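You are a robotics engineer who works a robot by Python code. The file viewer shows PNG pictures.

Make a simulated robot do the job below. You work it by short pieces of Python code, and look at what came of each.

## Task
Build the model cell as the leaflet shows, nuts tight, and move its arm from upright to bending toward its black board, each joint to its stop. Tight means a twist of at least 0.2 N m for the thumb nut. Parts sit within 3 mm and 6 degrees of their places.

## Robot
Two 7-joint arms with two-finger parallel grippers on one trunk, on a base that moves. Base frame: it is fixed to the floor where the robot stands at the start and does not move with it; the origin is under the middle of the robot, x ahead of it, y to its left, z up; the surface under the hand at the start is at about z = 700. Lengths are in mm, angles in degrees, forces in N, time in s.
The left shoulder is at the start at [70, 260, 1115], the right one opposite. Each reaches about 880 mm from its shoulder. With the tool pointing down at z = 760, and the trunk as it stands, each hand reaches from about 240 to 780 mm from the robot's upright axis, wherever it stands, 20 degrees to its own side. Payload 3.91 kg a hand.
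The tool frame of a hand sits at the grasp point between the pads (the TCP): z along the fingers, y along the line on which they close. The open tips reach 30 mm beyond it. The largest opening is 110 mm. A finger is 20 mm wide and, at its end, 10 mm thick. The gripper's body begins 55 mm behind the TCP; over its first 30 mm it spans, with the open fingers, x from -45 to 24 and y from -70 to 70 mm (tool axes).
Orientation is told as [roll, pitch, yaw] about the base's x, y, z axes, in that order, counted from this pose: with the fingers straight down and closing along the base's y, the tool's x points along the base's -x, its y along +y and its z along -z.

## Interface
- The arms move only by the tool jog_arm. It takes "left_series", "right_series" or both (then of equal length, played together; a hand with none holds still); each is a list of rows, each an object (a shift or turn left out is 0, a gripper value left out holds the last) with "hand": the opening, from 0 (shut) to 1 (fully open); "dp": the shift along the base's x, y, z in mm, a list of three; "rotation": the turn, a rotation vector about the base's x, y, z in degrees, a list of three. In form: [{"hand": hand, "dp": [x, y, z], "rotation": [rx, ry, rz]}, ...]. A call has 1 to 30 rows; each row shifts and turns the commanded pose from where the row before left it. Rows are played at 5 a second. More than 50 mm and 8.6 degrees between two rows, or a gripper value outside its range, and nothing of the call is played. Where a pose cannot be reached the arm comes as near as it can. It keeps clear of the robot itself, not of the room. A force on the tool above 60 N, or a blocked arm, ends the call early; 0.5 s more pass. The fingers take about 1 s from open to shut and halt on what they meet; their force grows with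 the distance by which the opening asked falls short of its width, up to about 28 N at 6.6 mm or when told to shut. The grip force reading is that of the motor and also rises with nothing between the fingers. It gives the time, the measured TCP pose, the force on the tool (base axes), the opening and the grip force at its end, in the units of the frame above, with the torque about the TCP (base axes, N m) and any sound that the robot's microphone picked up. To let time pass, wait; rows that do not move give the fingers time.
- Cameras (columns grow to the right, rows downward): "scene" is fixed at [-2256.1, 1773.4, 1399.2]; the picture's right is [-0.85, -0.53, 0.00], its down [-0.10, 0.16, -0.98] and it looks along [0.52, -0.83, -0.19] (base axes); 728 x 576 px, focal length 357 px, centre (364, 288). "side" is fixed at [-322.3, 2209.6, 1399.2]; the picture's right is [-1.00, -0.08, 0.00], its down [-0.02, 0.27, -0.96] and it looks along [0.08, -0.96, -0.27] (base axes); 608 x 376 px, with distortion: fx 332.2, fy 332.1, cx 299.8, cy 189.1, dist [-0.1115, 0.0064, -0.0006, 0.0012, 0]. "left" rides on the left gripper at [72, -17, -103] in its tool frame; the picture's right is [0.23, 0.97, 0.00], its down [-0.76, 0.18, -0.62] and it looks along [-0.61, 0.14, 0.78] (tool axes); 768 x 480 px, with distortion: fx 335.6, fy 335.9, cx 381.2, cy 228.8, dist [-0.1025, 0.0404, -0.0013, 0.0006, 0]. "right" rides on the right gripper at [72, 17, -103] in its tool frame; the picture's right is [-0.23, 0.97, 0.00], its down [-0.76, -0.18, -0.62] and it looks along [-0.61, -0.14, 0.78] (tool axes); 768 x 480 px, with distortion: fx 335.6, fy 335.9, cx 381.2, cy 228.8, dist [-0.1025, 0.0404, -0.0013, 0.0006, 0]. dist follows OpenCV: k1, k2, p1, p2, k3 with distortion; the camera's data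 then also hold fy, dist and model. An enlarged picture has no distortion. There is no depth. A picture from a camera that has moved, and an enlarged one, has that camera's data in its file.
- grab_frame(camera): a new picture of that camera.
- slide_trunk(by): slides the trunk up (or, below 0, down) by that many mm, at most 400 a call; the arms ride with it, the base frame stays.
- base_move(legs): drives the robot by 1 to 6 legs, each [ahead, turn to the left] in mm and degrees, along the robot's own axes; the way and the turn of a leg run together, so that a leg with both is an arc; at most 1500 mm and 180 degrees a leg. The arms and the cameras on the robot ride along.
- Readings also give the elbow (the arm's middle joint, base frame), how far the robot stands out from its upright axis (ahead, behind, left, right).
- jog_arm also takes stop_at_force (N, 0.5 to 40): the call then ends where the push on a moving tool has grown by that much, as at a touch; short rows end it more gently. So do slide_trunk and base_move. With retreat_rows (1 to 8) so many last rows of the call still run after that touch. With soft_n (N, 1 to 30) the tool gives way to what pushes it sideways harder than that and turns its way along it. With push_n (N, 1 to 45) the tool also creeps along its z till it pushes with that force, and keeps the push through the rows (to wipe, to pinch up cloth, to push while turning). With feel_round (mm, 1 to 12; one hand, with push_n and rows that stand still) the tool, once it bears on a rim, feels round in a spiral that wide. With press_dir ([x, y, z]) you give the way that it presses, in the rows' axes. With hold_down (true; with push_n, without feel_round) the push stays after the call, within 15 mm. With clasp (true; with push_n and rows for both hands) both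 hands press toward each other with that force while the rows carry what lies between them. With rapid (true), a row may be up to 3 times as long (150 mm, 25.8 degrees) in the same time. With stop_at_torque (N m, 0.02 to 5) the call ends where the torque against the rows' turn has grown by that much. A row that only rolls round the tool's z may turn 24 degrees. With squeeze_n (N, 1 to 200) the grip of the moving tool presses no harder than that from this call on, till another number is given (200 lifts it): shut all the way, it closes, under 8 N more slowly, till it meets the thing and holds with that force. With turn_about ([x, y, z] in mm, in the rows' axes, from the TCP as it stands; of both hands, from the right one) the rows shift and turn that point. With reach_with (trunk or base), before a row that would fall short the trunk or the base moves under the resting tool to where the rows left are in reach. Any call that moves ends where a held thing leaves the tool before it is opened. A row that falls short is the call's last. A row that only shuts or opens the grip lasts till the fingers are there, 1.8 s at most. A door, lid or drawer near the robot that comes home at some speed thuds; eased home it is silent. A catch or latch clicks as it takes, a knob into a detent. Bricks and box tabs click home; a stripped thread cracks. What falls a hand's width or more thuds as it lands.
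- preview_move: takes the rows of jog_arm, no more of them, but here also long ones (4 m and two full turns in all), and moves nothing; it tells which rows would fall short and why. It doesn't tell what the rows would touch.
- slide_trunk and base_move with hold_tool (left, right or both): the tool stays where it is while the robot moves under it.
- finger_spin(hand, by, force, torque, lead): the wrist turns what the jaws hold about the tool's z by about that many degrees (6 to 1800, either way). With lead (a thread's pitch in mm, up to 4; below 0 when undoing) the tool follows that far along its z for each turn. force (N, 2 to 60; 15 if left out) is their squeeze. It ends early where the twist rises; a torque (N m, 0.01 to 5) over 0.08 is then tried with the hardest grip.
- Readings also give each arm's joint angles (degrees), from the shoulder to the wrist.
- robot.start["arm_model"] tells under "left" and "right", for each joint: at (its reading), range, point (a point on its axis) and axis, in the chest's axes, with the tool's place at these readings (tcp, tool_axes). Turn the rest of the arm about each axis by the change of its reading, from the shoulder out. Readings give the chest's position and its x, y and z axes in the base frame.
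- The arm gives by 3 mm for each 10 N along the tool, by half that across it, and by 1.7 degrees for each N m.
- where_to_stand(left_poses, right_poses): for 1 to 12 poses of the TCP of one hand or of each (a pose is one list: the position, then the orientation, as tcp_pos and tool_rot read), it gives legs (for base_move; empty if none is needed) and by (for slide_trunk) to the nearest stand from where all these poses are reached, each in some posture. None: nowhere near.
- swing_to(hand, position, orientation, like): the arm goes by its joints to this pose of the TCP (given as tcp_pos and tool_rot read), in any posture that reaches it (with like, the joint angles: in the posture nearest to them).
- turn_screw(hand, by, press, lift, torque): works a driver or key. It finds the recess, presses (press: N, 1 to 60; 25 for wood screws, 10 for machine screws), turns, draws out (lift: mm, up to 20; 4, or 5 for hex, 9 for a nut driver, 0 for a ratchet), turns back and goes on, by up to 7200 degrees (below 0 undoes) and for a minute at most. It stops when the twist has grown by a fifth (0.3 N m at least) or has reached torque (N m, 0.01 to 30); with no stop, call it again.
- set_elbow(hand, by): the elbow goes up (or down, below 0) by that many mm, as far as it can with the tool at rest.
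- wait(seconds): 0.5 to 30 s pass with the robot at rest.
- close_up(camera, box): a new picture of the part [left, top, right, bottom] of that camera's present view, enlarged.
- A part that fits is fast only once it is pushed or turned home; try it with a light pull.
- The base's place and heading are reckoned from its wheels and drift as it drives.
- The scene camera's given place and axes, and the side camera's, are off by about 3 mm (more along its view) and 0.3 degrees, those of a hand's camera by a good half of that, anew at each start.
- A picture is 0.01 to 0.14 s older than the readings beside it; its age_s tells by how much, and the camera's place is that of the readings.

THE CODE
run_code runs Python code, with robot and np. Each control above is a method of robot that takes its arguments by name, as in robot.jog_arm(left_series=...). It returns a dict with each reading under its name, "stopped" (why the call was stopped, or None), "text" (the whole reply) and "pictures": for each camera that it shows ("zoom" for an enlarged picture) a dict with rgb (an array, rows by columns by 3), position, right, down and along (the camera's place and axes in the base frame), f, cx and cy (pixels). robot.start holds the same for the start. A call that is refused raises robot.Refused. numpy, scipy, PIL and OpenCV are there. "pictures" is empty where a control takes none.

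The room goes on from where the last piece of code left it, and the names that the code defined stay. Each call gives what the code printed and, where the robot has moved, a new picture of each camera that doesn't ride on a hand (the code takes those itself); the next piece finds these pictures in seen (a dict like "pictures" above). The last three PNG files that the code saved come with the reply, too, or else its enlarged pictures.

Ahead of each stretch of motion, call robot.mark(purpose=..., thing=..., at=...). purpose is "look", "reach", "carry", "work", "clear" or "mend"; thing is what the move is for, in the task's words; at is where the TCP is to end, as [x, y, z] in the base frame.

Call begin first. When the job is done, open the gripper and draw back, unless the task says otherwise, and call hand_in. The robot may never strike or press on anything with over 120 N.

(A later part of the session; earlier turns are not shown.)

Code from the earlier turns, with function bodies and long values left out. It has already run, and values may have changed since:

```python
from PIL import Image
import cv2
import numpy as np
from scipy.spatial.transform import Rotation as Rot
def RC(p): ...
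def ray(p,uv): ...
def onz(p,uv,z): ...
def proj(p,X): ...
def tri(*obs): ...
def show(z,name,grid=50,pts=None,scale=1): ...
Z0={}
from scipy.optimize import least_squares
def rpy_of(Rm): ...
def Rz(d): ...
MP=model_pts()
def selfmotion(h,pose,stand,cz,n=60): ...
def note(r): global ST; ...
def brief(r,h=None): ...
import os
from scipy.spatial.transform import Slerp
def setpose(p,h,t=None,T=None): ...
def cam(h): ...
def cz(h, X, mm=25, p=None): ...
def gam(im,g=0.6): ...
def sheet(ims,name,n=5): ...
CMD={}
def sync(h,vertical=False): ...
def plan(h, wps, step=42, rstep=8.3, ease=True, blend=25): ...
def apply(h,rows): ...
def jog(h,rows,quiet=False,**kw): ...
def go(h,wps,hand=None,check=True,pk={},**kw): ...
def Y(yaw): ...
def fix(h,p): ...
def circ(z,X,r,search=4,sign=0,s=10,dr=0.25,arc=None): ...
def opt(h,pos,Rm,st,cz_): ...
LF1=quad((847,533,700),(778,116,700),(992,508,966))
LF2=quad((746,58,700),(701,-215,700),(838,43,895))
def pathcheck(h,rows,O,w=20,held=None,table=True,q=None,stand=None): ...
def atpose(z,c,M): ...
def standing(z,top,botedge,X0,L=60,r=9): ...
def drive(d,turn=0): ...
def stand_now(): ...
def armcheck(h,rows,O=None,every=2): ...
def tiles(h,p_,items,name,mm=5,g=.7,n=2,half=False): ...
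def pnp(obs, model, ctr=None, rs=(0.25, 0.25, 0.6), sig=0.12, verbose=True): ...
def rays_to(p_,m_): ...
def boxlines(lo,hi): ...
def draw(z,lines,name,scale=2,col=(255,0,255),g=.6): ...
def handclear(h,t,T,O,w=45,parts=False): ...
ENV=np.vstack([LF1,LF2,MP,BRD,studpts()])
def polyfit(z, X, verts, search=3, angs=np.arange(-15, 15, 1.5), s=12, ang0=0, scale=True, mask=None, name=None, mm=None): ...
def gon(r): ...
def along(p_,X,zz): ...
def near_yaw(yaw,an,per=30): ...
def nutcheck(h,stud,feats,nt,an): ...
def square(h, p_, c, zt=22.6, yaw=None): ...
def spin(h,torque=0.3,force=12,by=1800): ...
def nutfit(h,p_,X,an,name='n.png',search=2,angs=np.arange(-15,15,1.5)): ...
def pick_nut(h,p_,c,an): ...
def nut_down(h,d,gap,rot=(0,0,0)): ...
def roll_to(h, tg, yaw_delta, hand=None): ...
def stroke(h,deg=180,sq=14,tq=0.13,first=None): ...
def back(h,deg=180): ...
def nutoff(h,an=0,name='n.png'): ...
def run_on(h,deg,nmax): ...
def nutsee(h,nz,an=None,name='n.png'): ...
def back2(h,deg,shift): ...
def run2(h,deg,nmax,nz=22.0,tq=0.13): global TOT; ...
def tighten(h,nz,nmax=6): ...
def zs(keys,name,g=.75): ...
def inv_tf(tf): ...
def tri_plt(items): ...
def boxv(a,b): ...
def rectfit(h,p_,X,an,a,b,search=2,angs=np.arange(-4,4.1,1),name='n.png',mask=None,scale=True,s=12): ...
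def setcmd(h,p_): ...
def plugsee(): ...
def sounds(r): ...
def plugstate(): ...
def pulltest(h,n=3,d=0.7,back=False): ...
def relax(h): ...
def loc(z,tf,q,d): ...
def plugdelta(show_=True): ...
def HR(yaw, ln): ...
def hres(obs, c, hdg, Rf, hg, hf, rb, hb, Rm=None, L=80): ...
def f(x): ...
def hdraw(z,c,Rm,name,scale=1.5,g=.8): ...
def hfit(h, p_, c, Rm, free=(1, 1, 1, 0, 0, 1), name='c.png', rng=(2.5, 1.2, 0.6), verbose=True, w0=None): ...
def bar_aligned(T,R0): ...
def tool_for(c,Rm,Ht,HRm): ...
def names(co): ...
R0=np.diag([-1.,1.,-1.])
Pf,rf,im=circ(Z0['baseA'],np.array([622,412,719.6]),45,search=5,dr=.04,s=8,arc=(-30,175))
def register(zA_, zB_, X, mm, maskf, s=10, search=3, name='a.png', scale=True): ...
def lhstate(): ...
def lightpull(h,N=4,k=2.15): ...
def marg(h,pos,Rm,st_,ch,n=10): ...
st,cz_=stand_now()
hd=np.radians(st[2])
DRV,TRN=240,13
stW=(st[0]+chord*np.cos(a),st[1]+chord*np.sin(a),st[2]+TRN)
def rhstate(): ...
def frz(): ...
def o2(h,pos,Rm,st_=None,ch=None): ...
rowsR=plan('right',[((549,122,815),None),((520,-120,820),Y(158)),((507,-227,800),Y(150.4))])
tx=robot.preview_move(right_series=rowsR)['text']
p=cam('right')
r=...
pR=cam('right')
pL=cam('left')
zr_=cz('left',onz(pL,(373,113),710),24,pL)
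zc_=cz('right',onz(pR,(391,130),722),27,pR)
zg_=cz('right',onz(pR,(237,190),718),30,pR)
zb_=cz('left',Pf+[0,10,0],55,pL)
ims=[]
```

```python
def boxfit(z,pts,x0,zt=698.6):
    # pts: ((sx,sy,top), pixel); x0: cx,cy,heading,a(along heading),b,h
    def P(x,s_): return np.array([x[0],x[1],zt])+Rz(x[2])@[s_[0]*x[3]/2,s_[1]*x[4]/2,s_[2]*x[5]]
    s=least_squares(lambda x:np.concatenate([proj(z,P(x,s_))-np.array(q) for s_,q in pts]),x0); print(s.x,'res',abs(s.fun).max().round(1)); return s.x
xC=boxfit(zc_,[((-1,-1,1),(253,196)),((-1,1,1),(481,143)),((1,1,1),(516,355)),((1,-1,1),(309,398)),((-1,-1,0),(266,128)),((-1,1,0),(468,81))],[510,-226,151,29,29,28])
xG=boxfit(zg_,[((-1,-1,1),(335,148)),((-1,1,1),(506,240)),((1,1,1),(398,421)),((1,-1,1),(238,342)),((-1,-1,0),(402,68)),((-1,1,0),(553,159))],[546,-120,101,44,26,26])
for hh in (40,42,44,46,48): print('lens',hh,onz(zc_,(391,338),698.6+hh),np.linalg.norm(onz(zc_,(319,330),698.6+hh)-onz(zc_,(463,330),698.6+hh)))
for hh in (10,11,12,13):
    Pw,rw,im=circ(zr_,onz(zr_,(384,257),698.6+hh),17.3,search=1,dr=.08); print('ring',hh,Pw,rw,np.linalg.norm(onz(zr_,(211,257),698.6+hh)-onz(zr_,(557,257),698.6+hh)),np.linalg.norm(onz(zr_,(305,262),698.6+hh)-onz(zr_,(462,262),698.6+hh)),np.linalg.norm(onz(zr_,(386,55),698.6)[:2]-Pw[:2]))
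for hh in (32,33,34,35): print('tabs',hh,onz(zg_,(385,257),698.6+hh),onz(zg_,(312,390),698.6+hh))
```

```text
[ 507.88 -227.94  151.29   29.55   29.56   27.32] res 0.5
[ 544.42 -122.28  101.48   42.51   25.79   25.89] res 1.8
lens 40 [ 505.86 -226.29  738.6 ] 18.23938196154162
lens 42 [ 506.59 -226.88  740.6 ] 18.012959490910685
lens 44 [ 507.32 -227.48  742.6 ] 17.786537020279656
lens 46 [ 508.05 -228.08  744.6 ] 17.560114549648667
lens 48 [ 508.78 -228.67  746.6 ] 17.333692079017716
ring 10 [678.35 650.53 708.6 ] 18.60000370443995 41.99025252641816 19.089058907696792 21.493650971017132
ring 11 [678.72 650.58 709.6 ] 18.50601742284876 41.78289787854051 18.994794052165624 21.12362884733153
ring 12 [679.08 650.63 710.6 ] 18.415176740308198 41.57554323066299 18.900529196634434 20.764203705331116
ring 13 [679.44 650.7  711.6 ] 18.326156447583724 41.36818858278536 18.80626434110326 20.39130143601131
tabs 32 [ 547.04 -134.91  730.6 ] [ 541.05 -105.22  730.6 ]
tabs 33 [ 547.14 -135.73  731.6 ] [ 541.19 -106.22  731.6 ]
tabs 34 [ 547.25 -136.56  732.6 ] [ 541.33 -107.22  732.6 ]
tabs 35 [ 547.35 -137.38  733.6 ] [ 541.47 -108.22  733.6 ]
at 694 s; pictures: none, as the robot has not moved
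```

```python
cRing=np.array([679.08,650.63,710.6]); RW=18.42
def ringfit(h,p_,X,search=2,name='n.png'):
    z=cz(h,X,24,p_); P,rr,im=circ(z,X,RW,search=search,dr=.035,sign=-1); Image.fromarray(cv2.resize(im,(440,440))).save(name); o=np.array(p_['position']); return o+(P-o)*RW/rr
robot.mark(purpose='reach',thing='ring light',at=[679.1,650.6,733])
setcmd('left',pL); r=go('left',[((679.1,650.6,760),Y(178.6)),((679.1,650.6,733),Y(178.6))],pk={'step':24,'blend':6})
p=cam('left'); t,T=p['tool']; c=ringfit('left',p,cRing,3); print('ring',c,T.T@(c-t)); pL2=p; cRing2=c
cCam=np.array([xC[0],xC[1],698.6+xC[5]])
robot.mark(purpose='reach',thing='black camera part',at=[507.9,-227.9,738])
setcmd('right',pR); r=go('right',[((xC[0],xC[1],775),Y(xC[2])),((xC[0],xC[1],738),Y(xC[2]))],pk={'step':22,'blend':6})
p=cam('right'); t,T=p['tool']; c,an=rectfit('right',p,cCam,xC[2],29.4,29.4,search=3,name='b.png'); print('cam',c,an,T.T@(c-t),an-rpy_of(T)[2]); pR2=p; cCam2=c
```

```text
left pos [679.2, 651.5, 732.7] rot [0.0, 0.2, 178.6] F [-0.4, 0.0, 0.0] T [0.01, -0.01, 0.0] w 61.9 g 0.0 q [81.1, 32.7, -117.7, 100.9, -59.1, -13.3, -32.0] elb [590.3, 833.3, 1121.0]
t 695.7 base [251.5, 342.8, 7.1] chest [249.5, 342.3, 1187.6] stopped None
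["left joints allow a turn about the tool's z of: [150.0, -210.0]"]
  off cmd [ 0.1  0.9 -0.3]
ring [679.98 650.77 711.91] [ 0.13  0.13 23.14]
right pos [509.3, -225.6, 738.2] rot [0.0, 0.2, 151.1] F [0.6, -1.3, 0.7] T [0.0, 0.01, -0.03] w 47.7 g 0.0 q [90.3, 101.2, -134.8, 110.5, -47.2, -14.4, -50.4] elb [345.4, -287.0, 1161.8]
t 697.4 base [251.5, 342.8, 7.1] chest [249.6, 344.2, 1185.9] stopped None
["right joints allow a turn about the tool's z of: [230.0, -120.0]"]
  off cmd [1.42 2.34 0.2 ]
cam [ 508.84 -228.18  727.59] 151.1289019315516 [ 0.99  0.66 10.19] 0.09285242065723764
at 697 s; pictures: scene, side, n.png, b.png
```

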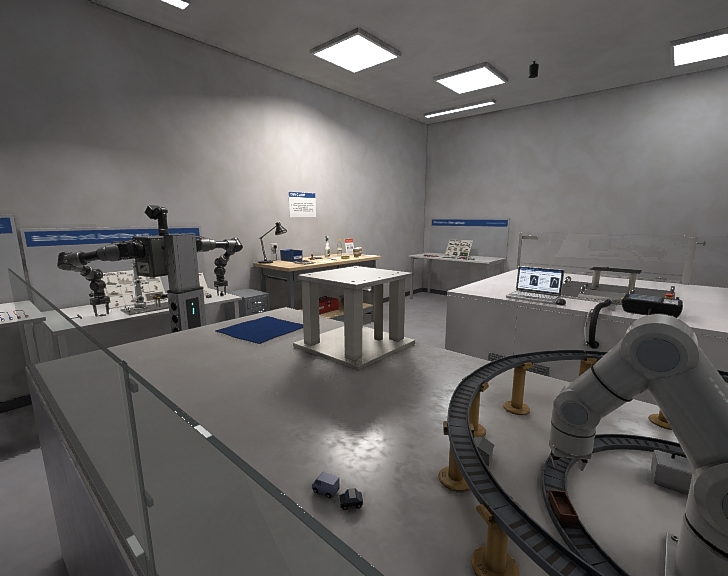

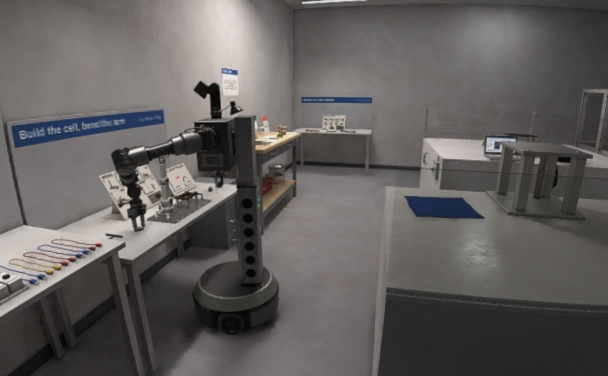

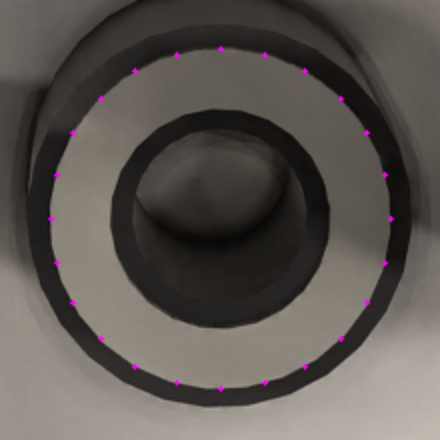

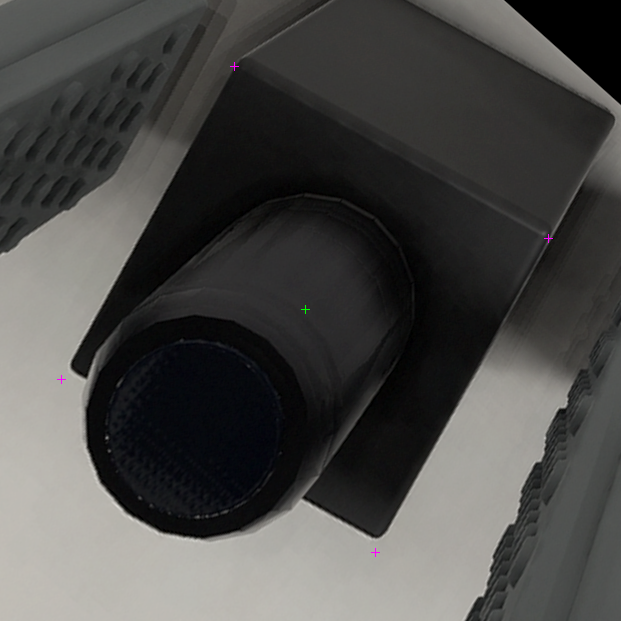

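```python
r=robot.jog_arm(left_series=[{'hand':0}],right_series=[{'hand':0}],squeeze_n=10); note(r); print(r['left_grip_width'],r['right_grip_width'],r['left_grasp_force'],r['right_grasp_force'])
r=robot.jog_arm(left_series=[{'hand':0}],right_series=[{'hand':0}],squeeze_n=200); brief(r)
p=cam('left'); t,T=p['tool']; c=ringfit('left',p,cRing2,3); ring_t=T.T@(c-t); print('ring in tool',ring_t); pL2=p
p=cam('right'); t,T=p['tool']; pR2=p
zc2=cz('right',cCam2-[0,0,4],26,p); zz=dict(zc2); zz['rgb']=gam(zc2['rgb'],.5); show(zz,'c.png',scale=1.5)
```

```text
40.6 30.1 8.4 8.0
left pos [679.7, 653.1, 732.7] rot [0.0, 0.2, 178.7] F [-0.1, -0.7, 0.5] T [0.01, -0.01, 0.01] w 40.2 g 27.5 q [81.2, 32.7, -117.6, 100.9, -59.2, -13.2, -31.9] elb [593.4, 830.4, 1121.0]
right pos [510.0, -225.6, 738.1] rot [0.0, 0.2, 151.1] F [0.1, -0.5, 0.1] T [0.01, 0.02, -0.01] w 29.6 g 26.4 q [90.1, 101.0, -134.7, 110.6, -47.1, -14.5, -50.1] elb [345.1, -281.4, 1164.8]
t 700.5 base [251.5, 342.8, 7.1] chest [249.5, 344.3, 1185.9] stopped None
["left joints allow a turn about the tool's z of: [150.0, -210.0]", "right joints allow a turn about the tool's z of: [230.0, -120.0]"]
ring in tool [-0.38  0.28 22.51]
at 701 s; pictures: scene, side, n.png, c.png
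```

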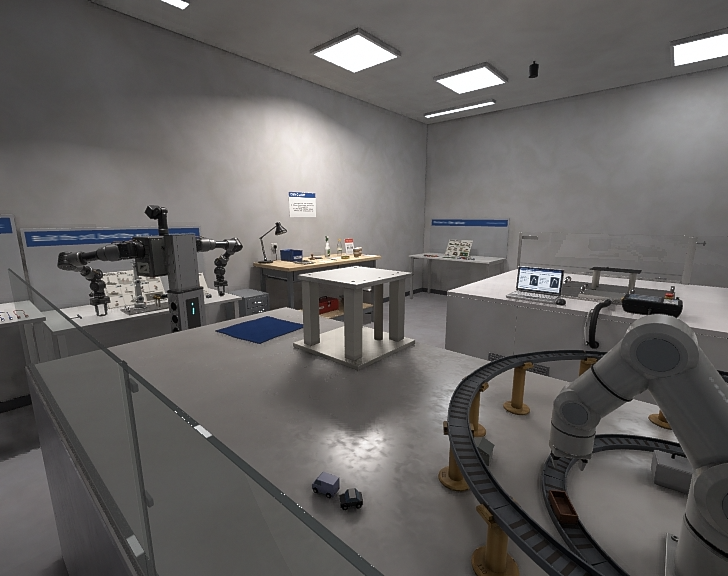

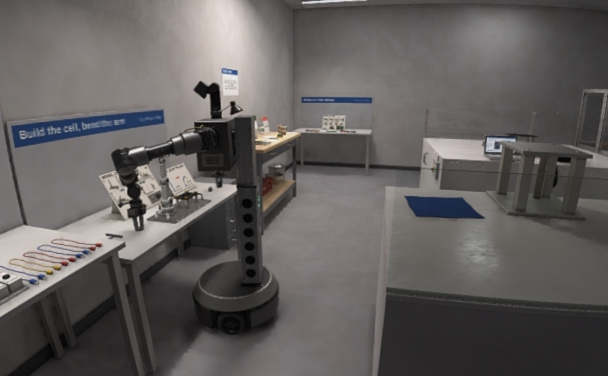

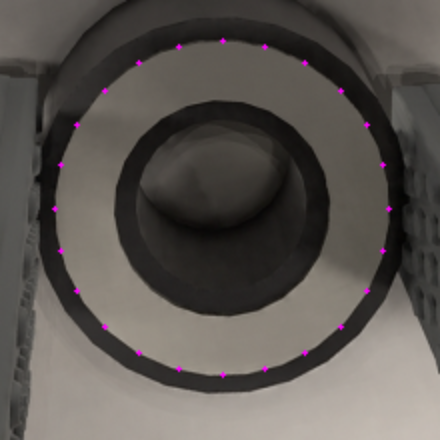

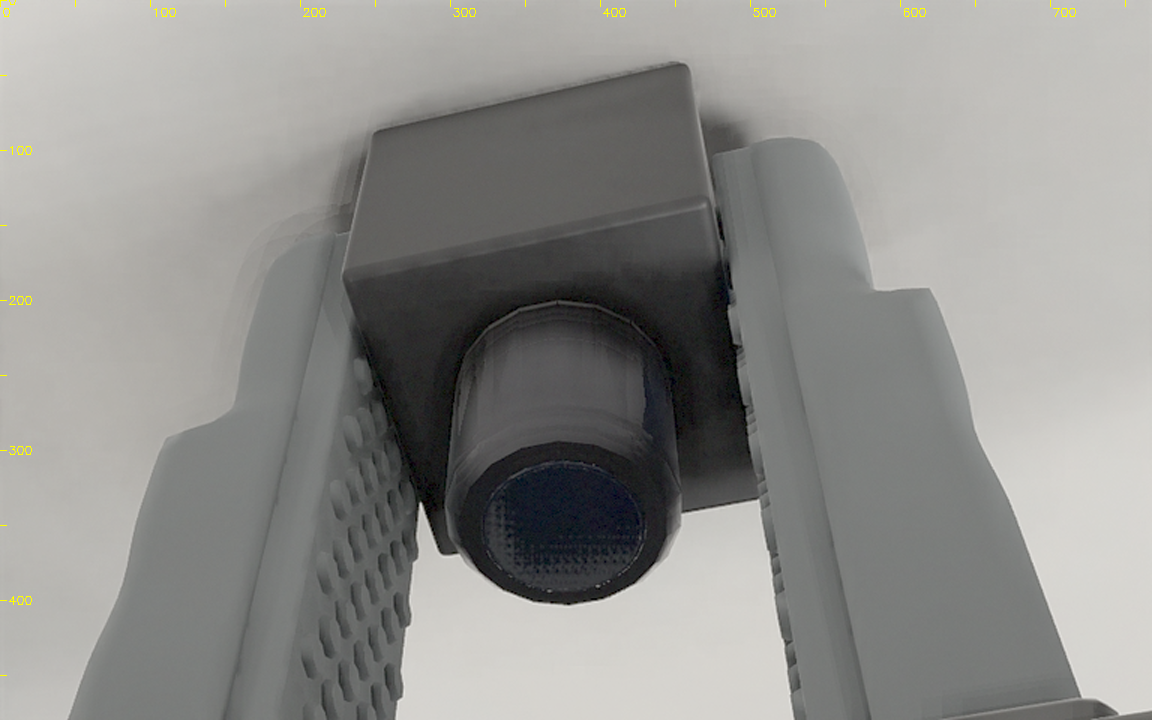

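```python
def edgefit(z,items,c0,Rm,free_rot=(0,0,0),prior=None):
    # items: (point on edge, direction, [pixels]) in the part's axes; fits the origin (and turns)
    fr=np.array(free_rot,bool)
    def f(x):
        rv=np.zeros(3); rv[fr]=x[3:]; R_=Rm@Rot.from_rotvec(np.radians(rv)).as_matrix(); out=[]
        for A_,D_,px in items:
            for q in px:
                o,d=ray(z,q); n=np.cross(d,R_@np.array(D_,float)); n/=np.linalg.norm(n); out.append((x[:3]+R_@np.array(A_,float)-o)@n)
        return np.r_[out,(x[:3]-c0)*(.02 if prior is None else np.array(prior))]
    s=least_squares(f,np.r_[c0,np.zeros(fr.sum())]); rv=np.zeros(3); rv[fr]=s.x[3:]; print('res',s.fun[:-3].round(2),'turn',rv); return s.x[:3],Rm@Rot.from_rotvec(np.radians(rv)).as_matrix()
t,T=pR2['tool']; Rc=Rz(rpy_of(T)[2]); a=14.8; s_=lambda L:[((u+.5)/1.5-.5,(v+.5)/1.5-.5) for u,v in L]
cC,_=edgefit(zc2,[((-a,0,0.2),(0,1,0),s_([(400,125),(650,67)])),((-a,-a,0),(0,0,1),s_([(365,160),(350,240)])),((-a,a,0),(0,0,1),s_([(694,100),(706,180)])),((a,0,27.8),(0,1,0),s_([(720,506),(448,554)])),((0,-a,27.8),(1,0,0),s_([(425,515),(436,546)]))],np.array([509,-228,699.]),Rc)
cam_t=T.T@(cC-t); print(cC,cam_t)
# viewer pose for the left hand
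TOPC=np.array([626,411,1082.]); CAML=np.array([72,-17,-103.]); RCL=np.array([[0.23,0.97,0],[-0.76,0.18,-0.62],[-0.61,0.14,0.78]])
def pixL(t,T,X):
    v=RCL@(T.T@(X-t)-CAML); return np.array([381+335*v[0]/v[2],229+335*v[1]/v[2]]),v[2]
def visL(q): 
    u,v=q[0]; 
    if q[1]<=0 or not(40<u<730 and v>25): return False
    if v>250+max(0,(u-130))*.15-25: return False
    return not(235<u<535 and v>115)
RH=np.array([[x_,y_,z_] for x_ in np.arange(520,741,20) for y_ in np.arange(330,491,20) for z_ in np.arange(1120,1330,30)],float); RH=RH[np.hypot(np.maximum(abs(RH[:,0]-626)-27,0),RH[:,1]-411)<np.where(RH[:,2]<1160,35,100)]
OBJ=np.r_[MP,RH,LF1]
rng=np.random.default_rng(1); cand=[]
for i in range(40000):
    az=rng.uniform(80,135); dist=rng.uniform(215,290); C=np.r_[TOPC[:2]+dist*np.array([np.cos(np.radians(az)),np.sin(np.radians(az))]),rng.uniform(1050,1085)]
    la=rng.uniform(40,200); tl=rng.uniform(45,85); yw=rng.uniform(0,360)
    T=Rot.from_rotvec(np.array([-np.sin(np.radians(la)),np.cos(np.radians(la)),0])*np.radians(tl)).as_matrix()@Y(yw); t=C-T@CAML
    if not all(visL(pixL(t,T,X)) for X in (TOPC+[45,0,-15],TOPC+[-45,0,-15],TOPC+[45,0,55],TOPC+[-45,0,55],np.array([648,400,1165.]))): continue
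    ang=np.degrees(Rot.from_matrix(T@Y(175).T).magnitude()); cand.append((ang,az,dist,la,tl,yw,t,T))
cand.sort(key=lambda c:c[0]); print(len(cand)); st,cz_=stand_now(); n=0; VIEWC=[]
for c in cand[:120]:
    cl=handclear('left',c[6],c[7],OBJ,42)
    if cl<55: continue
    mg=marg('left',c[6],c[7],st,cz_,n=8)
    if mg>5: print(len(VIEWC),np.round(c[:6]),c[6].round(0),'clear',round(cl),'marg',round(mg),pixL(c[6],c[7],TOPC)[0].round(0),o2('left',c[6],c[7],st,cz_)); VIEWC.append(c)
    if len(VIEWC)>9: break
```

```text
res [-0.17  0.08 -0.1   0.14  0.09  0.04  0.03  0.1  -0.08 -0.09] turn [0. 0. 0.]
[ 508.89 -226.85  698.88] [ 0.21 -0.06 39.58]
68
0 [ 79.  86. 286.  55.  70. 214.] [ 569.  602. 1104.] clear 96 marg 19 [617. 106.] q7 19..26 q2 52..60 q4 115..118 elbow [ 492.  922. 1116.] cl 237..237
1 [124.  83. 264. 114.  69. 286.] [ 716.  563. 1115.] clear 78 marg 11 [148. 105.] q7 77..82 q2 45..63 q4 125..126 elbow [ 488.  900. 1043.] cl 218..218
2 [127.  82. 288. 114.  72. 288.] [ 722.  590. 1099.] clear 103 marg 15 [139. 110.] q7 72..78 q2 48..66 q4 121..122 elbow [ 461.  909. 1029.] cl 240..240
3 [140.  97. 286. 113.  61. 308.] [ 672.  597. 1093.] clear 107 marg 6 [195.  99.] q7 103..104 q2 61..64 q4 131..131 elbow [ 428.  953. 1102.] cl 237..237
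4 [169. 107. 283.  91.  60. 342.] [ 621.  591. 1029.] clear 115 marg 9 [188. 125.] q7 136..139 q2 58..64 q4 127..127 elbow [ 426.  944. 1068.] cl 228..228
5 [170.  98. 240.  65.  80. 343.] [ 613.  532. 1013.] clear 60 marg 26 [220. 166.] q7 136..150 q2 39..52 q4 108..112 elbow [498. 865. 999.] cl 182..182
6 [172.  87. 281.  55.  83. 344.] [ 638.  576. 1014.] clear 107 marg 26 [224. 138.] q7 121..134 q2 42..46 q4 90..95 elbow [ 543.  875. 1094.] cl 223..223
7 [175. 112. 286.  82.  72.   1.] [ 575.  579. 1006.] clear 107 marg 9 [185. 135.] q7 153..156 q2 59..69 q4 127..128 elbow [ 390.  942. 1030.] cl 225..225
8 [177. 107. 270.  84.  68. 351.] [ 609.  571. 1011.] clear 96 marg 13 [192. 122.] q7 143..149 q2 55..64 q4 123..124 elbow [ 427.  929. 1032.] cl 216..216
9 [180.  97. 247.  62.  85. 355.] [ 603.  541. 1020.] clear 68 marg 27 [221. 153.] q7 149..164 q2 39..53 q4 107..111 elbow [493. 863. 990.] cl 190..190
at 701 s; pictures: none, as the robot has not moved
```

```python
def pad(rows,n): return rows+[{} for i in range(n-len(rows))]
def jog2(rl,rr,preview=True,**kw):
    n=max(len(rl),len(rr)); rl,rr=pad(rl,n),pad(rr,n)
    if preview:
        tx=robot.preview_move(left_series=rl,right_series=rr)['text']
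        if 'every row is in reach' not in tx: print('PREVIEW',tx); return None
    r=robot.jog_arm(left_series=rl,right_series=rr,**kw); brief(r)
    if r['stopped']: sync('left'); sync('right')
    else: apply('left',rl); apply('right',rr)
    return r
tV,TV=VIEWC[0][6],VIEWC[0][7]; print(tV,rpy_of(TV),'camera',tV+TV@CAML,'z axis',TV[:,2])
fix('left',pL2); fix('right',pR2); tl=CMD['left'][0]; tr=CMD['right'][0]
rowsL=plan('left',[(tl+[0,0,45],None),((610,640,960),Slerp([0,1],Rot.from_matrix([CMD['left'][1],TV]))(.55).as_matrix()),(tV,TV)],step=32,rstep=6.5)
rowsR=plan('right',[(tr+[0,0,50],None),((545,60,1010),Y(160)),((625,300,1195),Y(168)),((650,395,1205),Y(170.7))],step=46)
print(len(rowsL),len(rowsR)); pathcheck('left',rowsL,ENV,w=42); pathcheck('right',rowsR,ENV,w=30); armcheck('right',rowsR,np.r_[MP,LF1,LF2],3)
n=max(len(rowsL),len(rowsR)); print(robot.preview_move(left_series=pad(rowsL,n),right_series=pad(rowsR,n))['text'][:600])
```

```text
[ 568.97  602.04 1103.72] [  44.42  -60.87 -173.19] camera [ 647.27  696.22 1070.85] z axis [-0.54 -0.77 -0.35]
15 19
clearance along path [161, 160, 160, 161, 162, 164, 166, 165, 161, 155, 148, 136, 128, 122, 120]
clearance along path [174, 185, 190, 201, 213, 227, 221, 214, 216, 223, 218, 188, 164, 147, 119, 102, 89, 88, 90]
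arm clearance ['215..215', '256..256', 'none', 'none', 'none', '213..213', '213..213']
right hand would fall short: row 5, 6, 7, 8, 9, 10, 11, 12, 13, 14, 15, 16, 17, 18, 19 (row 5: joint 4 at its end (1 is at the shoulder); short by 12.0 mm and 0.0 degrees; another posture of the arm reaches the last pose; with reach_with the robot looks for a place from which the rows are in reach)
at 701 s; pictures: scene, side
```

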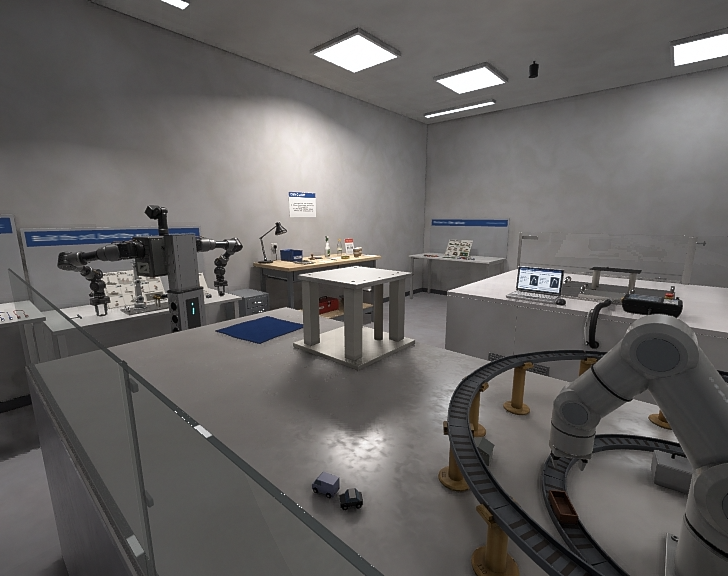

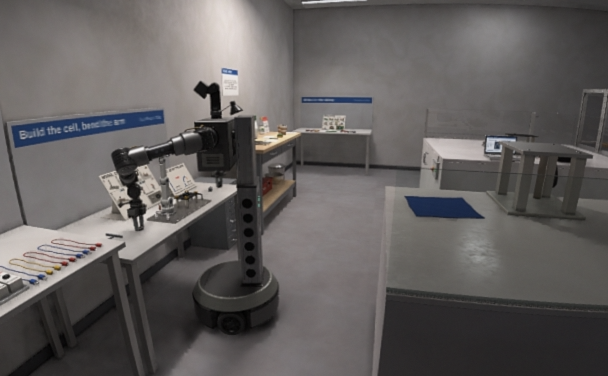

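```python
for xm in (660,690,720):
    rowsR=plan('right',[(tr+[0,0,50],None),((620,-140,900),Y(155)),((xm,60,1040),Y(162)),((xm-15,260,1175),Y(168)),((650,395,1205),Y(170.7))],step=46,blend=45)
    print(xm,len(rowsR)); pathcheck('right',rowsR,ENV,w=30)
    n=max(len(rowsL),len(rowsR)); tx=robot.preview_move(left_series=pad(rowsL,n),right_series=pad(rowsR,n))['text']; print(tx[:400])
    if 'every row is in reach' in tx: break
armcheck('right',rowsR,np.r_[MP,LF1,LF2],2)
```

```text
660 20
clearance along path [173, 172, 160, 145, 140, 148, 157, 167, 178, 188, 203, 222, 193, 171, 151, 122, 97, 81, 85, 90]
right hand would fall short: row 15, 16, 17, 18, 19, 20 (row 15: joint 2, 5 at its end (1 is at the shoulder); short by 17.0 mm and 0.0 degrees; another posture of the arm reaches the last pose; with reach_with the robot looks for a place from which the rows are in reach)
690 20
clearance along path [173, 172, 159, 145, 140, 145, 150, 155, 161, 167, 180, 204, 190, 167, 149, 119, 94, 80, 85, 90]
right hand would fall short: row 15, 16, 17, 18, 19, 20 (row 15: joint 2, 5 at its end (1 is at the shoulder); short by 23.0 mm and 1.0 degrees; another posture of the arm reaches the last pose; with reach_with the robot looks for a place from which the rows are in reach)
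720 20
clearance along path [173, 172, 158, 144, 139, 142, 143, 143, 144, 147, 160, 185, 190, 166, 151, 121, 94, 79, 86, 90]
right hand would fall short: row 15, 16, 17, 18, 19, 20 (row 15: joint 2, 5 at its end (1 is at the shoulder); short by 36.0 mm and 1.0 degrees; another posture of the arm reaches the last pose; with reach_with the robot looks for a place from which the rows are in reach)
arm clearance ['214..214', '208..208', '192..192', '203..203', '228..228', '254..254', '246..246', '218..218', '208..208', '208..208', '213..213']
at 701 s; pictures: scene, side
```

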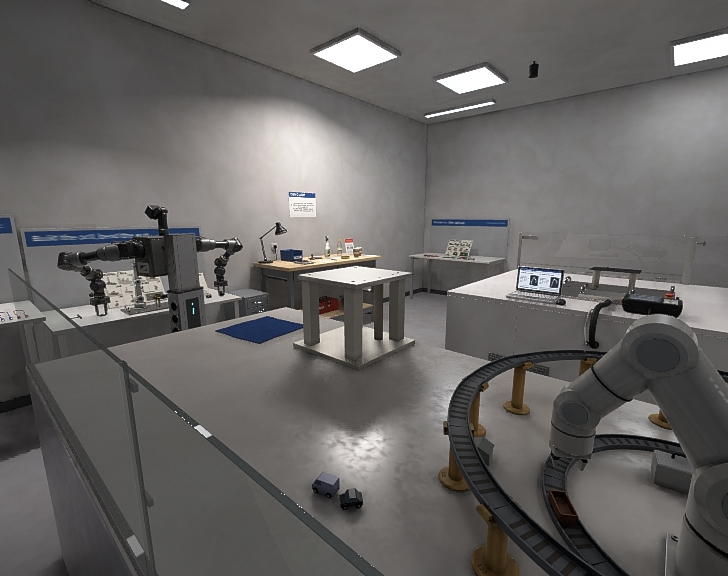

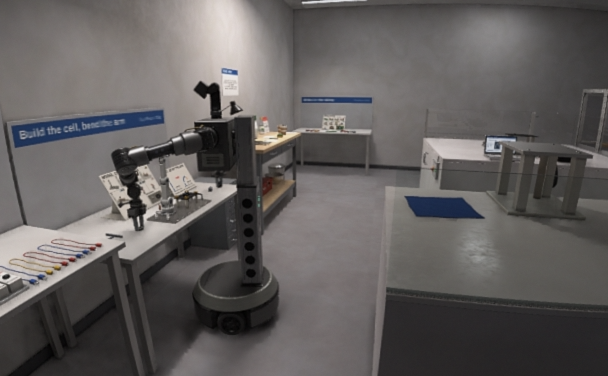

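```python
def fam(h,pos,Rm,ch=None,n=30):
    st,cz_=stand_now(); Q,P=selfmotion(h,list(pos)+list(rpy_of(Rm)),st,ch or cz_,n=n)
    if len(Q)==0: return 'none'
    i=np.argsort(Q[:,0]); return f'{Q[i[0],:6].round(0)} {Q[i[-1],:6].round(0)}'
for pos in [(640,-60,960),(660,60,1040),(655,160,1110),(650,220,1150),(645,260,1175),(650,330,1195),(650,395,1205),(650,395,1150),(650,395,1115)]:
    print(pos,fam('right',pos,Y(168)))
    
for via in [[(620,-140,900),(650,80,1000),(630,270,1120),(650,370,1165)],[(600,-120,840),(620,100,900),(620,260,1000),(630,290,1130),(650,385,1165)],[(620,-140,900),(640,40,1040),(590,200,1150),(650,385,1170)]]:
    wps=[(tr+[0,0,50],None)]+[(v,Y(155+15.7*(i+1)/len(via))) for i,v in enumerate(via)]
    rows=plan('right',wps,step=46,blend=45); print(len(rows),robot.preview_move(right_series=rows)['text'][:330])
```

```text
(640, -60, 960) [ 131.   75. -130.  135.  -83.    7.] [ 142.   71. -146.  135.  -76.    7.]
(660, 60, 1040) [ 125.   55. -107.  139.  -83.   22.] [ 148.   43. -146.  138.  -55.   19.]
(655, 160, 1110) [126.  39. -94. 135. -83.  33.] [ 158.   22. -146.  134.  -37.   32.]
(650, 220, 1150) [129.  29. -90. 128. -83.  38.] [132.  29. -94. 128. -79.  39.]
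(645, 260, 1175) [131.  23. -89. 122. -83.  41.] [137.  22. -97. 122. -74.  42.]
(650, 330, 1195) [133.  12. -90. 110. -83.  42.] [ 140.   12. -100.  111.  -71.   46.]
(650, 395, 1205) [134.   2. -91.  98. -83.  44.] [ 141.    2. -101.  100.  -71.   48.]
(650, 395, 1150) [126.   2. -89. 104. -83.  35.] [133.   2. -99. 106. -69.  40.]
(650, 395, 1115) [121.   2. -88. 107. -83.  30.] [ 130.    2. -100.  109.  -68.   35.]
19 right hand would fall short: row 15, 16, 17, 18, 19 (row 15: joint 2, 5 at its end (1 is at the shoulder); short by 46.0 mm and 1.0 degrees; another posture of the arm reaches the last pose; with reach_with the robot looks for a place from which the rows are in reach)
20 every row is in reach
20 right hand would fall short: row 16, 17, 18, 19, 20 (row 16: joint 2 at its end (1 is at the shoulder); short by 46.0 mm and 1.0 degrees; another posture of the arm reaches the last pose; with reach_with the robot looks for a place from which the rows are in reach)
at 701 s; pictures: scene, side
```

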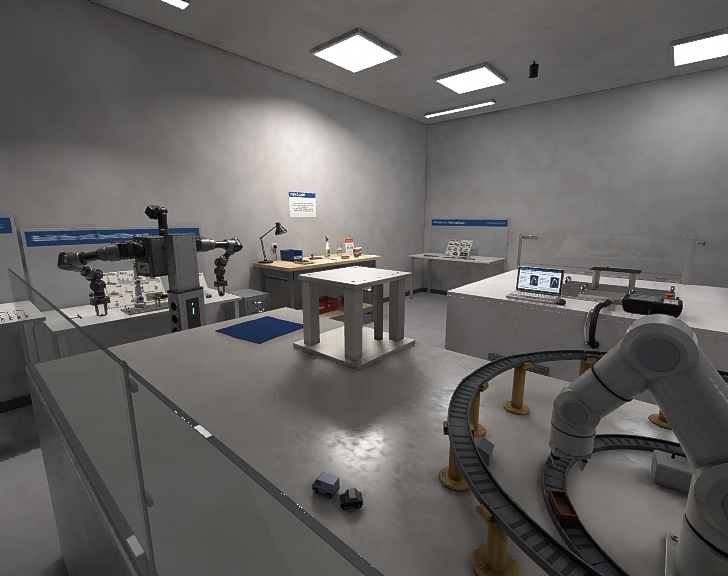

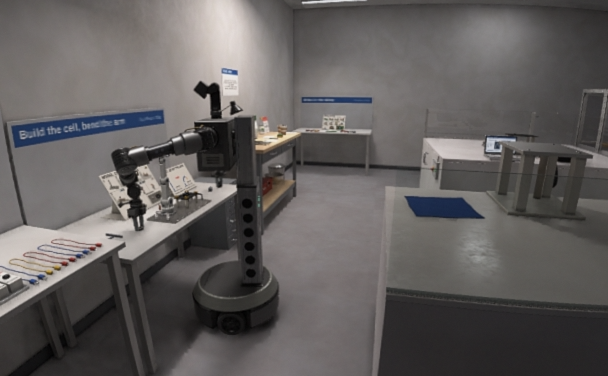

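```python
via=[(600,-120,840),(620,100,900),(620,255,1000),(628,285,1140),(650,388,1195)]
wps=[(tr+[0,0,50],None)]+[(v,Y(155+15.7*(i+1)/len(via))) for i,v in enumerate(via)]
rowsR=plan('right',wps,step=46,blend=45); pathcheck('right',rowsR,ENV,w=30,held=(np.array([0,0,0.]),np.array([0,0,25.]),21)); armcheck('right',rowsR,np.r_[MP,LF1,LF2],3)
robot.mark(purpose='carry',thing='black camera to the far lug (and the ring light to its waiting place)',at=[650,388,1195])
r=jog2(rowsL,rowsR)
pL=cam('left'); pR=cam('right'); show(pL,'a.png'); show(pR,'b.png')
```

```text
clearance along path [173, 168, 148, 132, 127, 132, 140, 134, 110, 101, 103, 122, 102, 72, 63, 80, 69, 57, 56, 64]
arm clearance ['214..214', '190..190', '198..198', 'none', '126..126', '143..143', '193..193', '203..203']
left pos [567.9, 604.4, 1102.8] rot [43.9, -61.1, -172.8] F [-0.3, -0.3, 0.7] T [-0.02, -0.01, 0.0] w 40.2 g 27.4 q [93.6, 59.7, -85.7, 117.5, -52.9, 68.6, 25.3] elb [465.0, 945.2, 1198.9]
right pos [651.3, 387.1, 1193.9] rot [0.0, -0.2, 170.7] F [0.0, 0.0, 0.3] T [0.0, 0.0, 0.0] w 29.6 g 26.6 q [148.5, 1.1, -114.1, 104.1, -50.1, 51.3, 35.4] elb [555.2, 140.8, 1501.8]
t 705.9 base [251.5, 342.8, 7.1] chest [249.4, 345.0, 1184.5] stopped None
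["left joints allow a turn about the tool's z of: [200.0, -150.0]", "right joints allow a turn about the tool's z of: [140.0, -220.0]"]
at 706 s; pictures: scene, side, a.png, b.png
```

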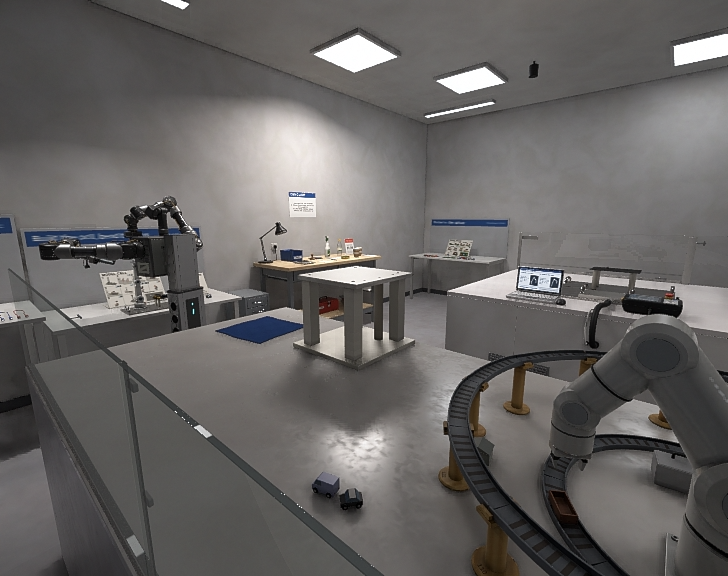

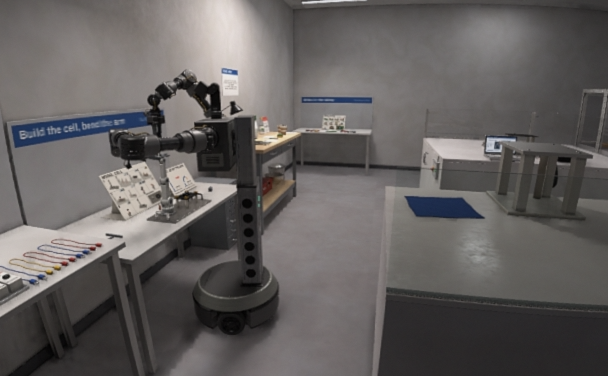

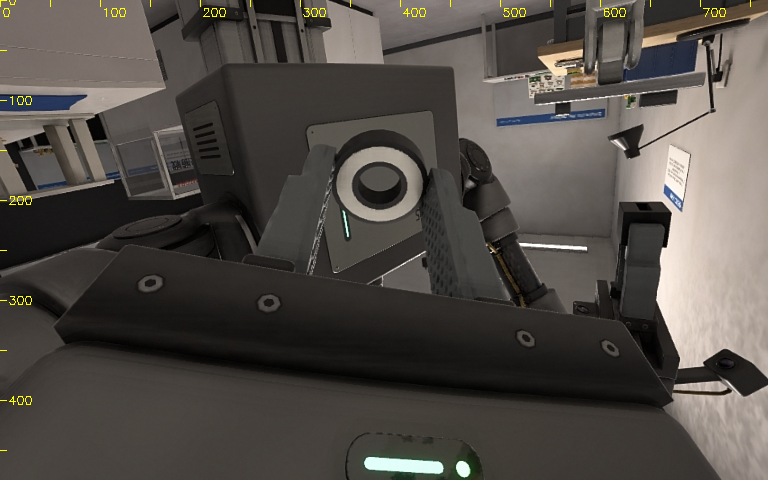

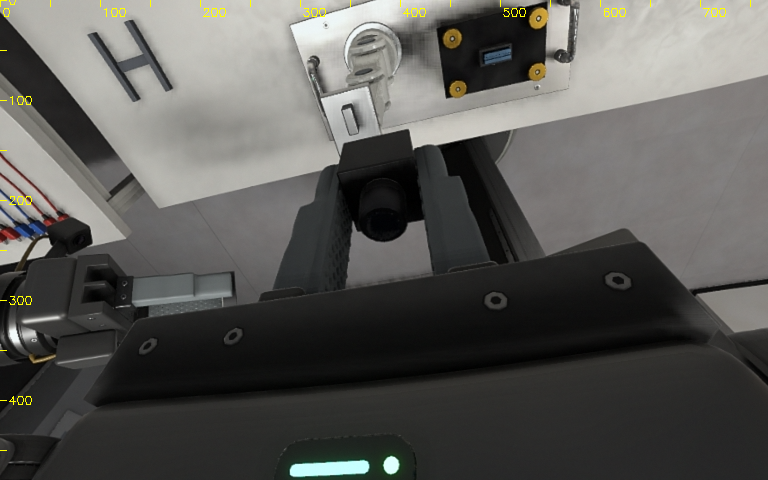

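```python
def zbox(h,p_,box): return setpose(robot.close_up(camera=h,box=box)['pictures']['zoom'],h,*p_['tool'])
def shw(z,name,g=.6,**kw): zz=dict(z); zz['rgb']=gam(z['rgb'],g); show(zz,name,**kw)
zU=zbox('left',pL,[600,180,696,240]); shw(zU,'a.png',.35,scale=1.5)
zS=zbox('left',pL,[525,30,715,150]); shw(zS,'b.png',.7,scale=1.5)
zT=zbox('right',pR,[300,80,412,150]); shw(zT,'c.png',.9,scale=1.5)
```

```text
at 706 s; pictures: a.png, b.png, c.png
```

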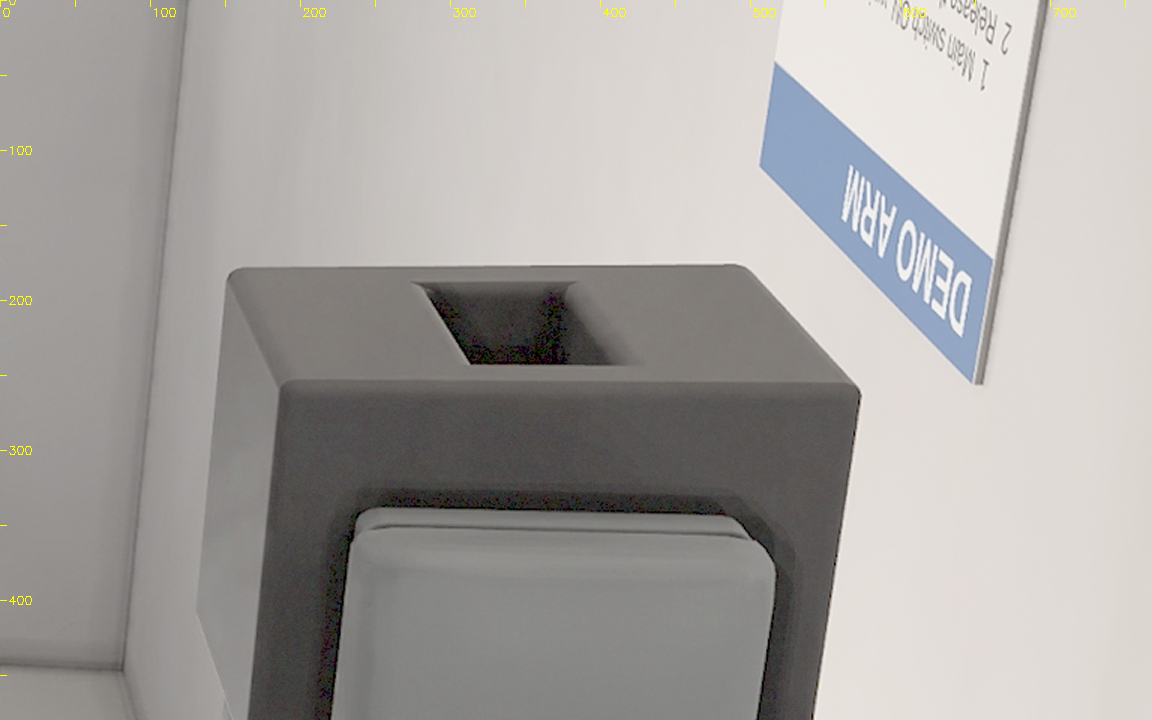

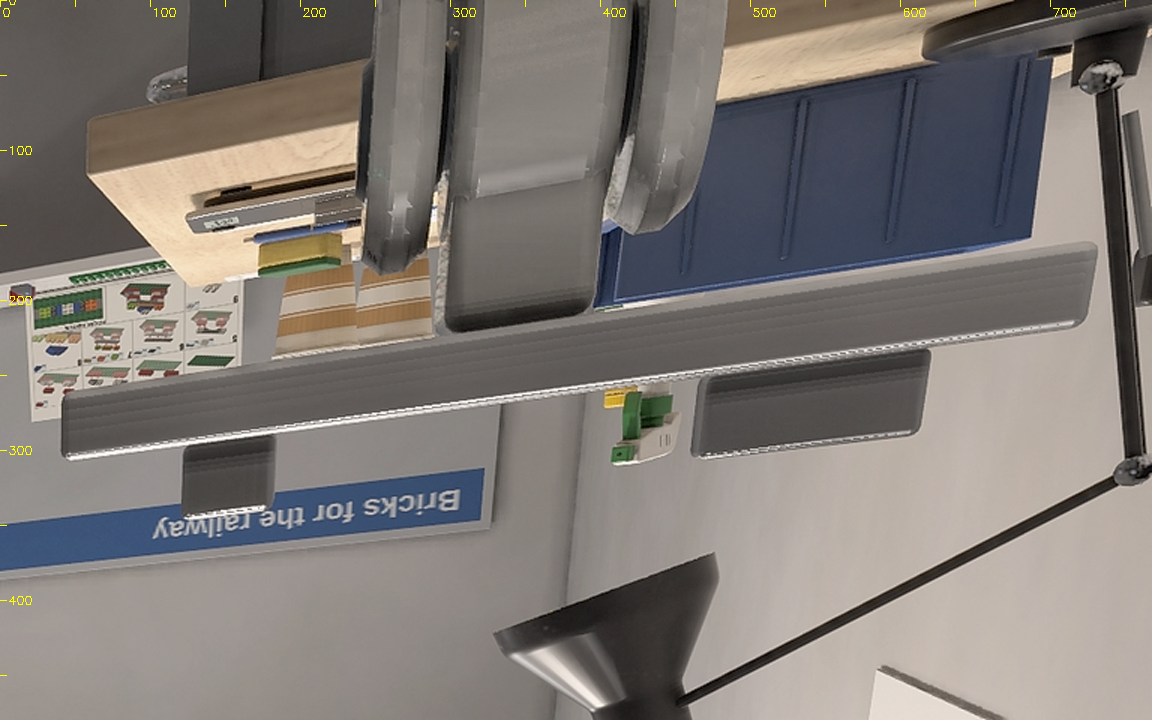

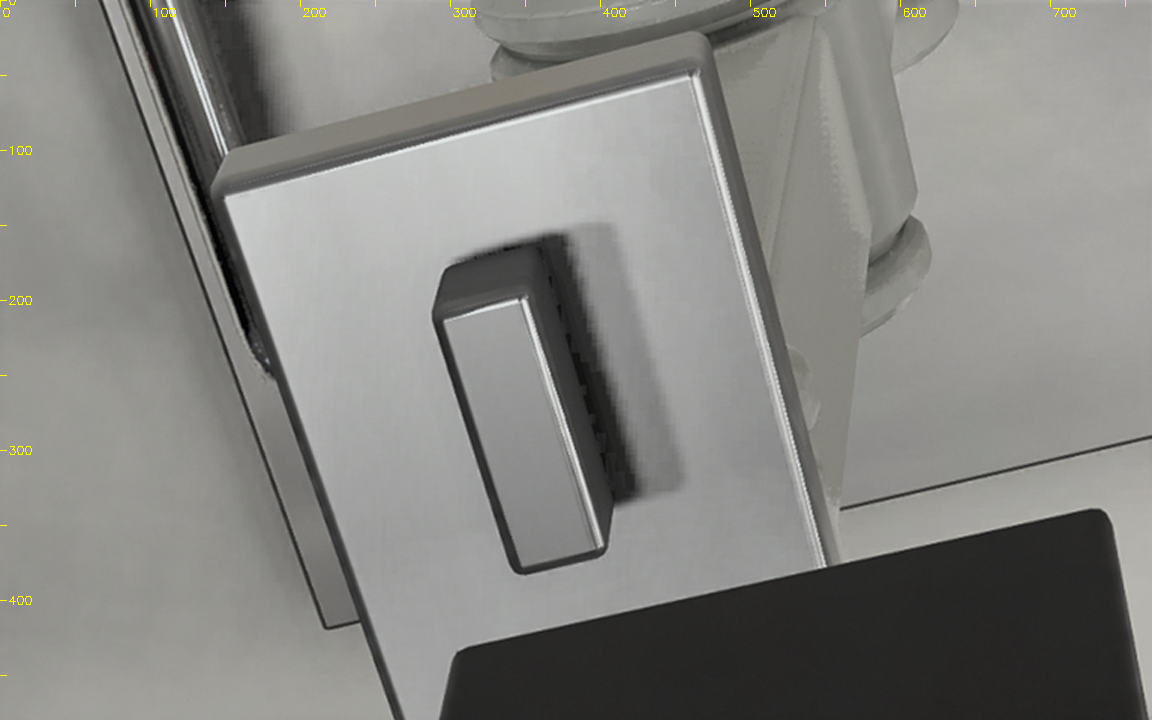

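```python
t,T=pR['tool']; cC=t+T@cam_t; Rc=T@R0
def S15(L): return [((u+.5)/1.5-.5,(v+.5)/1.5-.5) for u,v in L]
a=14.8
# part axes (Rc): x toward the robot, y to the right (-y)
cC_L,Rc_L=edgefit(zU,[((0,a,0.1),(1,0,0),S15([(260,267),(720,264)])),((0,-a,0.2),(1,0,0),S15([(310,380),(830,383)])),((-a,-a,0),(0,0,1),S15([(857,420),(816,700)])),((a,a,0),(0,0,1),S15([(225,300),(199,580)])),((a,-a,0),(0,0,1),S15([(277,430),(253,690)])),((-a,0,0.1),(0,1,0),S15([(765,285),(845,370)]))],cC,Rc,prior=[.02,.06,.02])
dLR=cC_L-cC; print('held part: right frame',cC,'left frame',cC_L,'diff',dLR)
zS2=dict(zS); zS2['position']=np.array(zS['position'])-dLR
# plate's far-left top corner, far lug's left top corners
for nm,qR,qL in [('plate far-left',(222,194),(1085,323)),('lug far-left',(440,319),(920,432)),('lug near-left',(519,573),(697,457))]:
    print(nm,tri([(zT,S15([qR])[0]),(zS2,S15([qL])[0])]))
```

```text
res [ 0.08 -0.01 -0.05 -0.15  0.04  0.12  0.01  0.06 -0.1   0.03  0.08  0.12] turn [0. 0. 0.]
held part: right frame [ 650.47  386.81 1155.16] left frame [ 650.82  386.21 1156.16] diff [ 0.35 -0.61  1.  ]
Traceback (most recent call last):
  File "code217", line 11, in <module>
    print(nm,tri([(zT,S15([qR])[0]),(zS2,S15([qL])[0])]))
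             ~~~^^^^^^^^^^^^^^^^^^^^^^^^^^^^^^^^^^^^^^^^
  File "code7", line 25, in tri
    o,d=ray(p,uv);P=np.eye(3)-np.outer(d,d);A+=P;b+=P@o;rs.append((o,P))
        ~~~^^^^^^
  File "code7", line 13, in ray
    K,D=KD(p)
        ~~^^^
  File "code7", line 6, in KD
    K=np.array([[p['f'],0,p['cx']],[0,p.get('fy',p['f']),p['cy']],[0,0,1.]])
                 ~^^^^^
TypeError: tuple indices must be integers or slices, not str
at 706 s; pictures: none, as the robot has not moved
```

```python
def tri2(*items):
    A=np.zeros((3,3)); b=np.zeros(3); R_=[]
    for z,q in items:
        o,d=ray(z,q); M_=np.eye(3)-np.outer(d,d); A+=M_; b+=M_@o; R_.append((o,d))
    X=np.linalg.solve(A,b); return X,round(float(np.linalg.norm(np.cross(X-R_[0][0],R_[0][1]))),2)
for nm,qR,qL in [('plate far-left',(222,194),(1085,323)),('lug far-left',(440,319),(920,432)),('lug near-left',(519,573),(697,457))]:
    print(nm,tri2((zT,S15([qR])[0]),(zS2,S15([qL])[0])))
for zz_ in (1078,1080,1082):
    Q=np.array([onz(zT,q,zz_) for q in S15([(443,320),(523,298),(603,548),(521,570)])]); print(zz_,Q.mean(0),np.linalg.norm(Q[0]-Q[1]),np.linalg.norm(Q[1]-Q[2]),np.degrees(np.arctan2(*(Q[0]-Q[3]+Q[1]-Q[2])[1::-1])))
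Q=np.array([onz(zT,q,1072) for q in S15([(225,196),(697,74),(826,566),(398,716)])]); print(Q,np.degrees(np.arctan2(*(Q[0]-Q[1])[1::-1])),np.degrees(np.arctan2(*(Q[1]-Q[2])[1::-1])))
```

```text
plate far-left (array([ 670.92,  423.11, 1071.42]), 0.52)
lug far-left (array([ 660.61,  411.28, 1080.47]), 0.49)
lug near-left (array([ 642.43,  414.1 , 1080.25]), 0.13)
1078 [ 650.25  410.26 1078.  ] 5.5034858774207915 17.537597637987904 -8.185790341324033
1080 [ 650.89  409.79 1080.  ] 5.4527645889765655 17.37596743338161 -8.185790341323996
1082 [ 651.53  409.31 1082.  ] 5.402043300532242 17.2143372287752 -8.185790341324052
[[ 670.33  422.81 1072.  ]
 [ 665.58  391.05 1072.  ]
 [ 631.9   395.96 1072.  ]
 [ 633.13  429.06 1072.  ]] 81.4904751432029 -8.285846901828235
at 706 s; pictures: none, as the robot has not moved
```

```python
LUGF=np.array([651.0,409.7,1080.4]); HT=-8.3
Tg=Y(90+HT); tg=LUGF+[0,0,7]-Tg@cam_t
robot.mark(purpose='carry',thing='black camera onto the far lug',at=[float(tg[0]),float(tg[1]),float(tg[2]-16)])
setcmd('right',pR)
r=go('right',[(tg+[0,-2,16],Y(100+HT)),(tg,Tg)],pk={'blend':10})
pL=cam('left'); pR=cam('right'); show(pR,'b.png')
zS=cz('left',LUGF+[0,0,8],24,pL); shw(zS,'a.png',.55,scale=1.5)
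t,T=pR['tool']; zT=cz('right',np.array([645,405,1080]),30,pR); shw(zT,'c.png',.7,scale=1.5)
```

```text
right pos [652.5, 412.2, 1127.4] rot [0.4, 0.3, 81.5] F [-0.7, 0.4, -1.2] T [0.0, -0.02, -0.03] w 29.6 g 27.4 q [134.0, -1.1, -104.2, 104.5, -62.8, 39.1, 125.0] elb [623.0, 166.5, 1439.2]
t 708.8 base [251.5, 342.8, 7.1] chest [249.7, 344.4, 1184.5] stopped None
["right joints allow a turn about the tool's z of: [50.0, -310.0]"]
  off cmd [1.52 2.28 0.42]
at 709 s; pictures: scene, side, b.png, a.png, c.png
```

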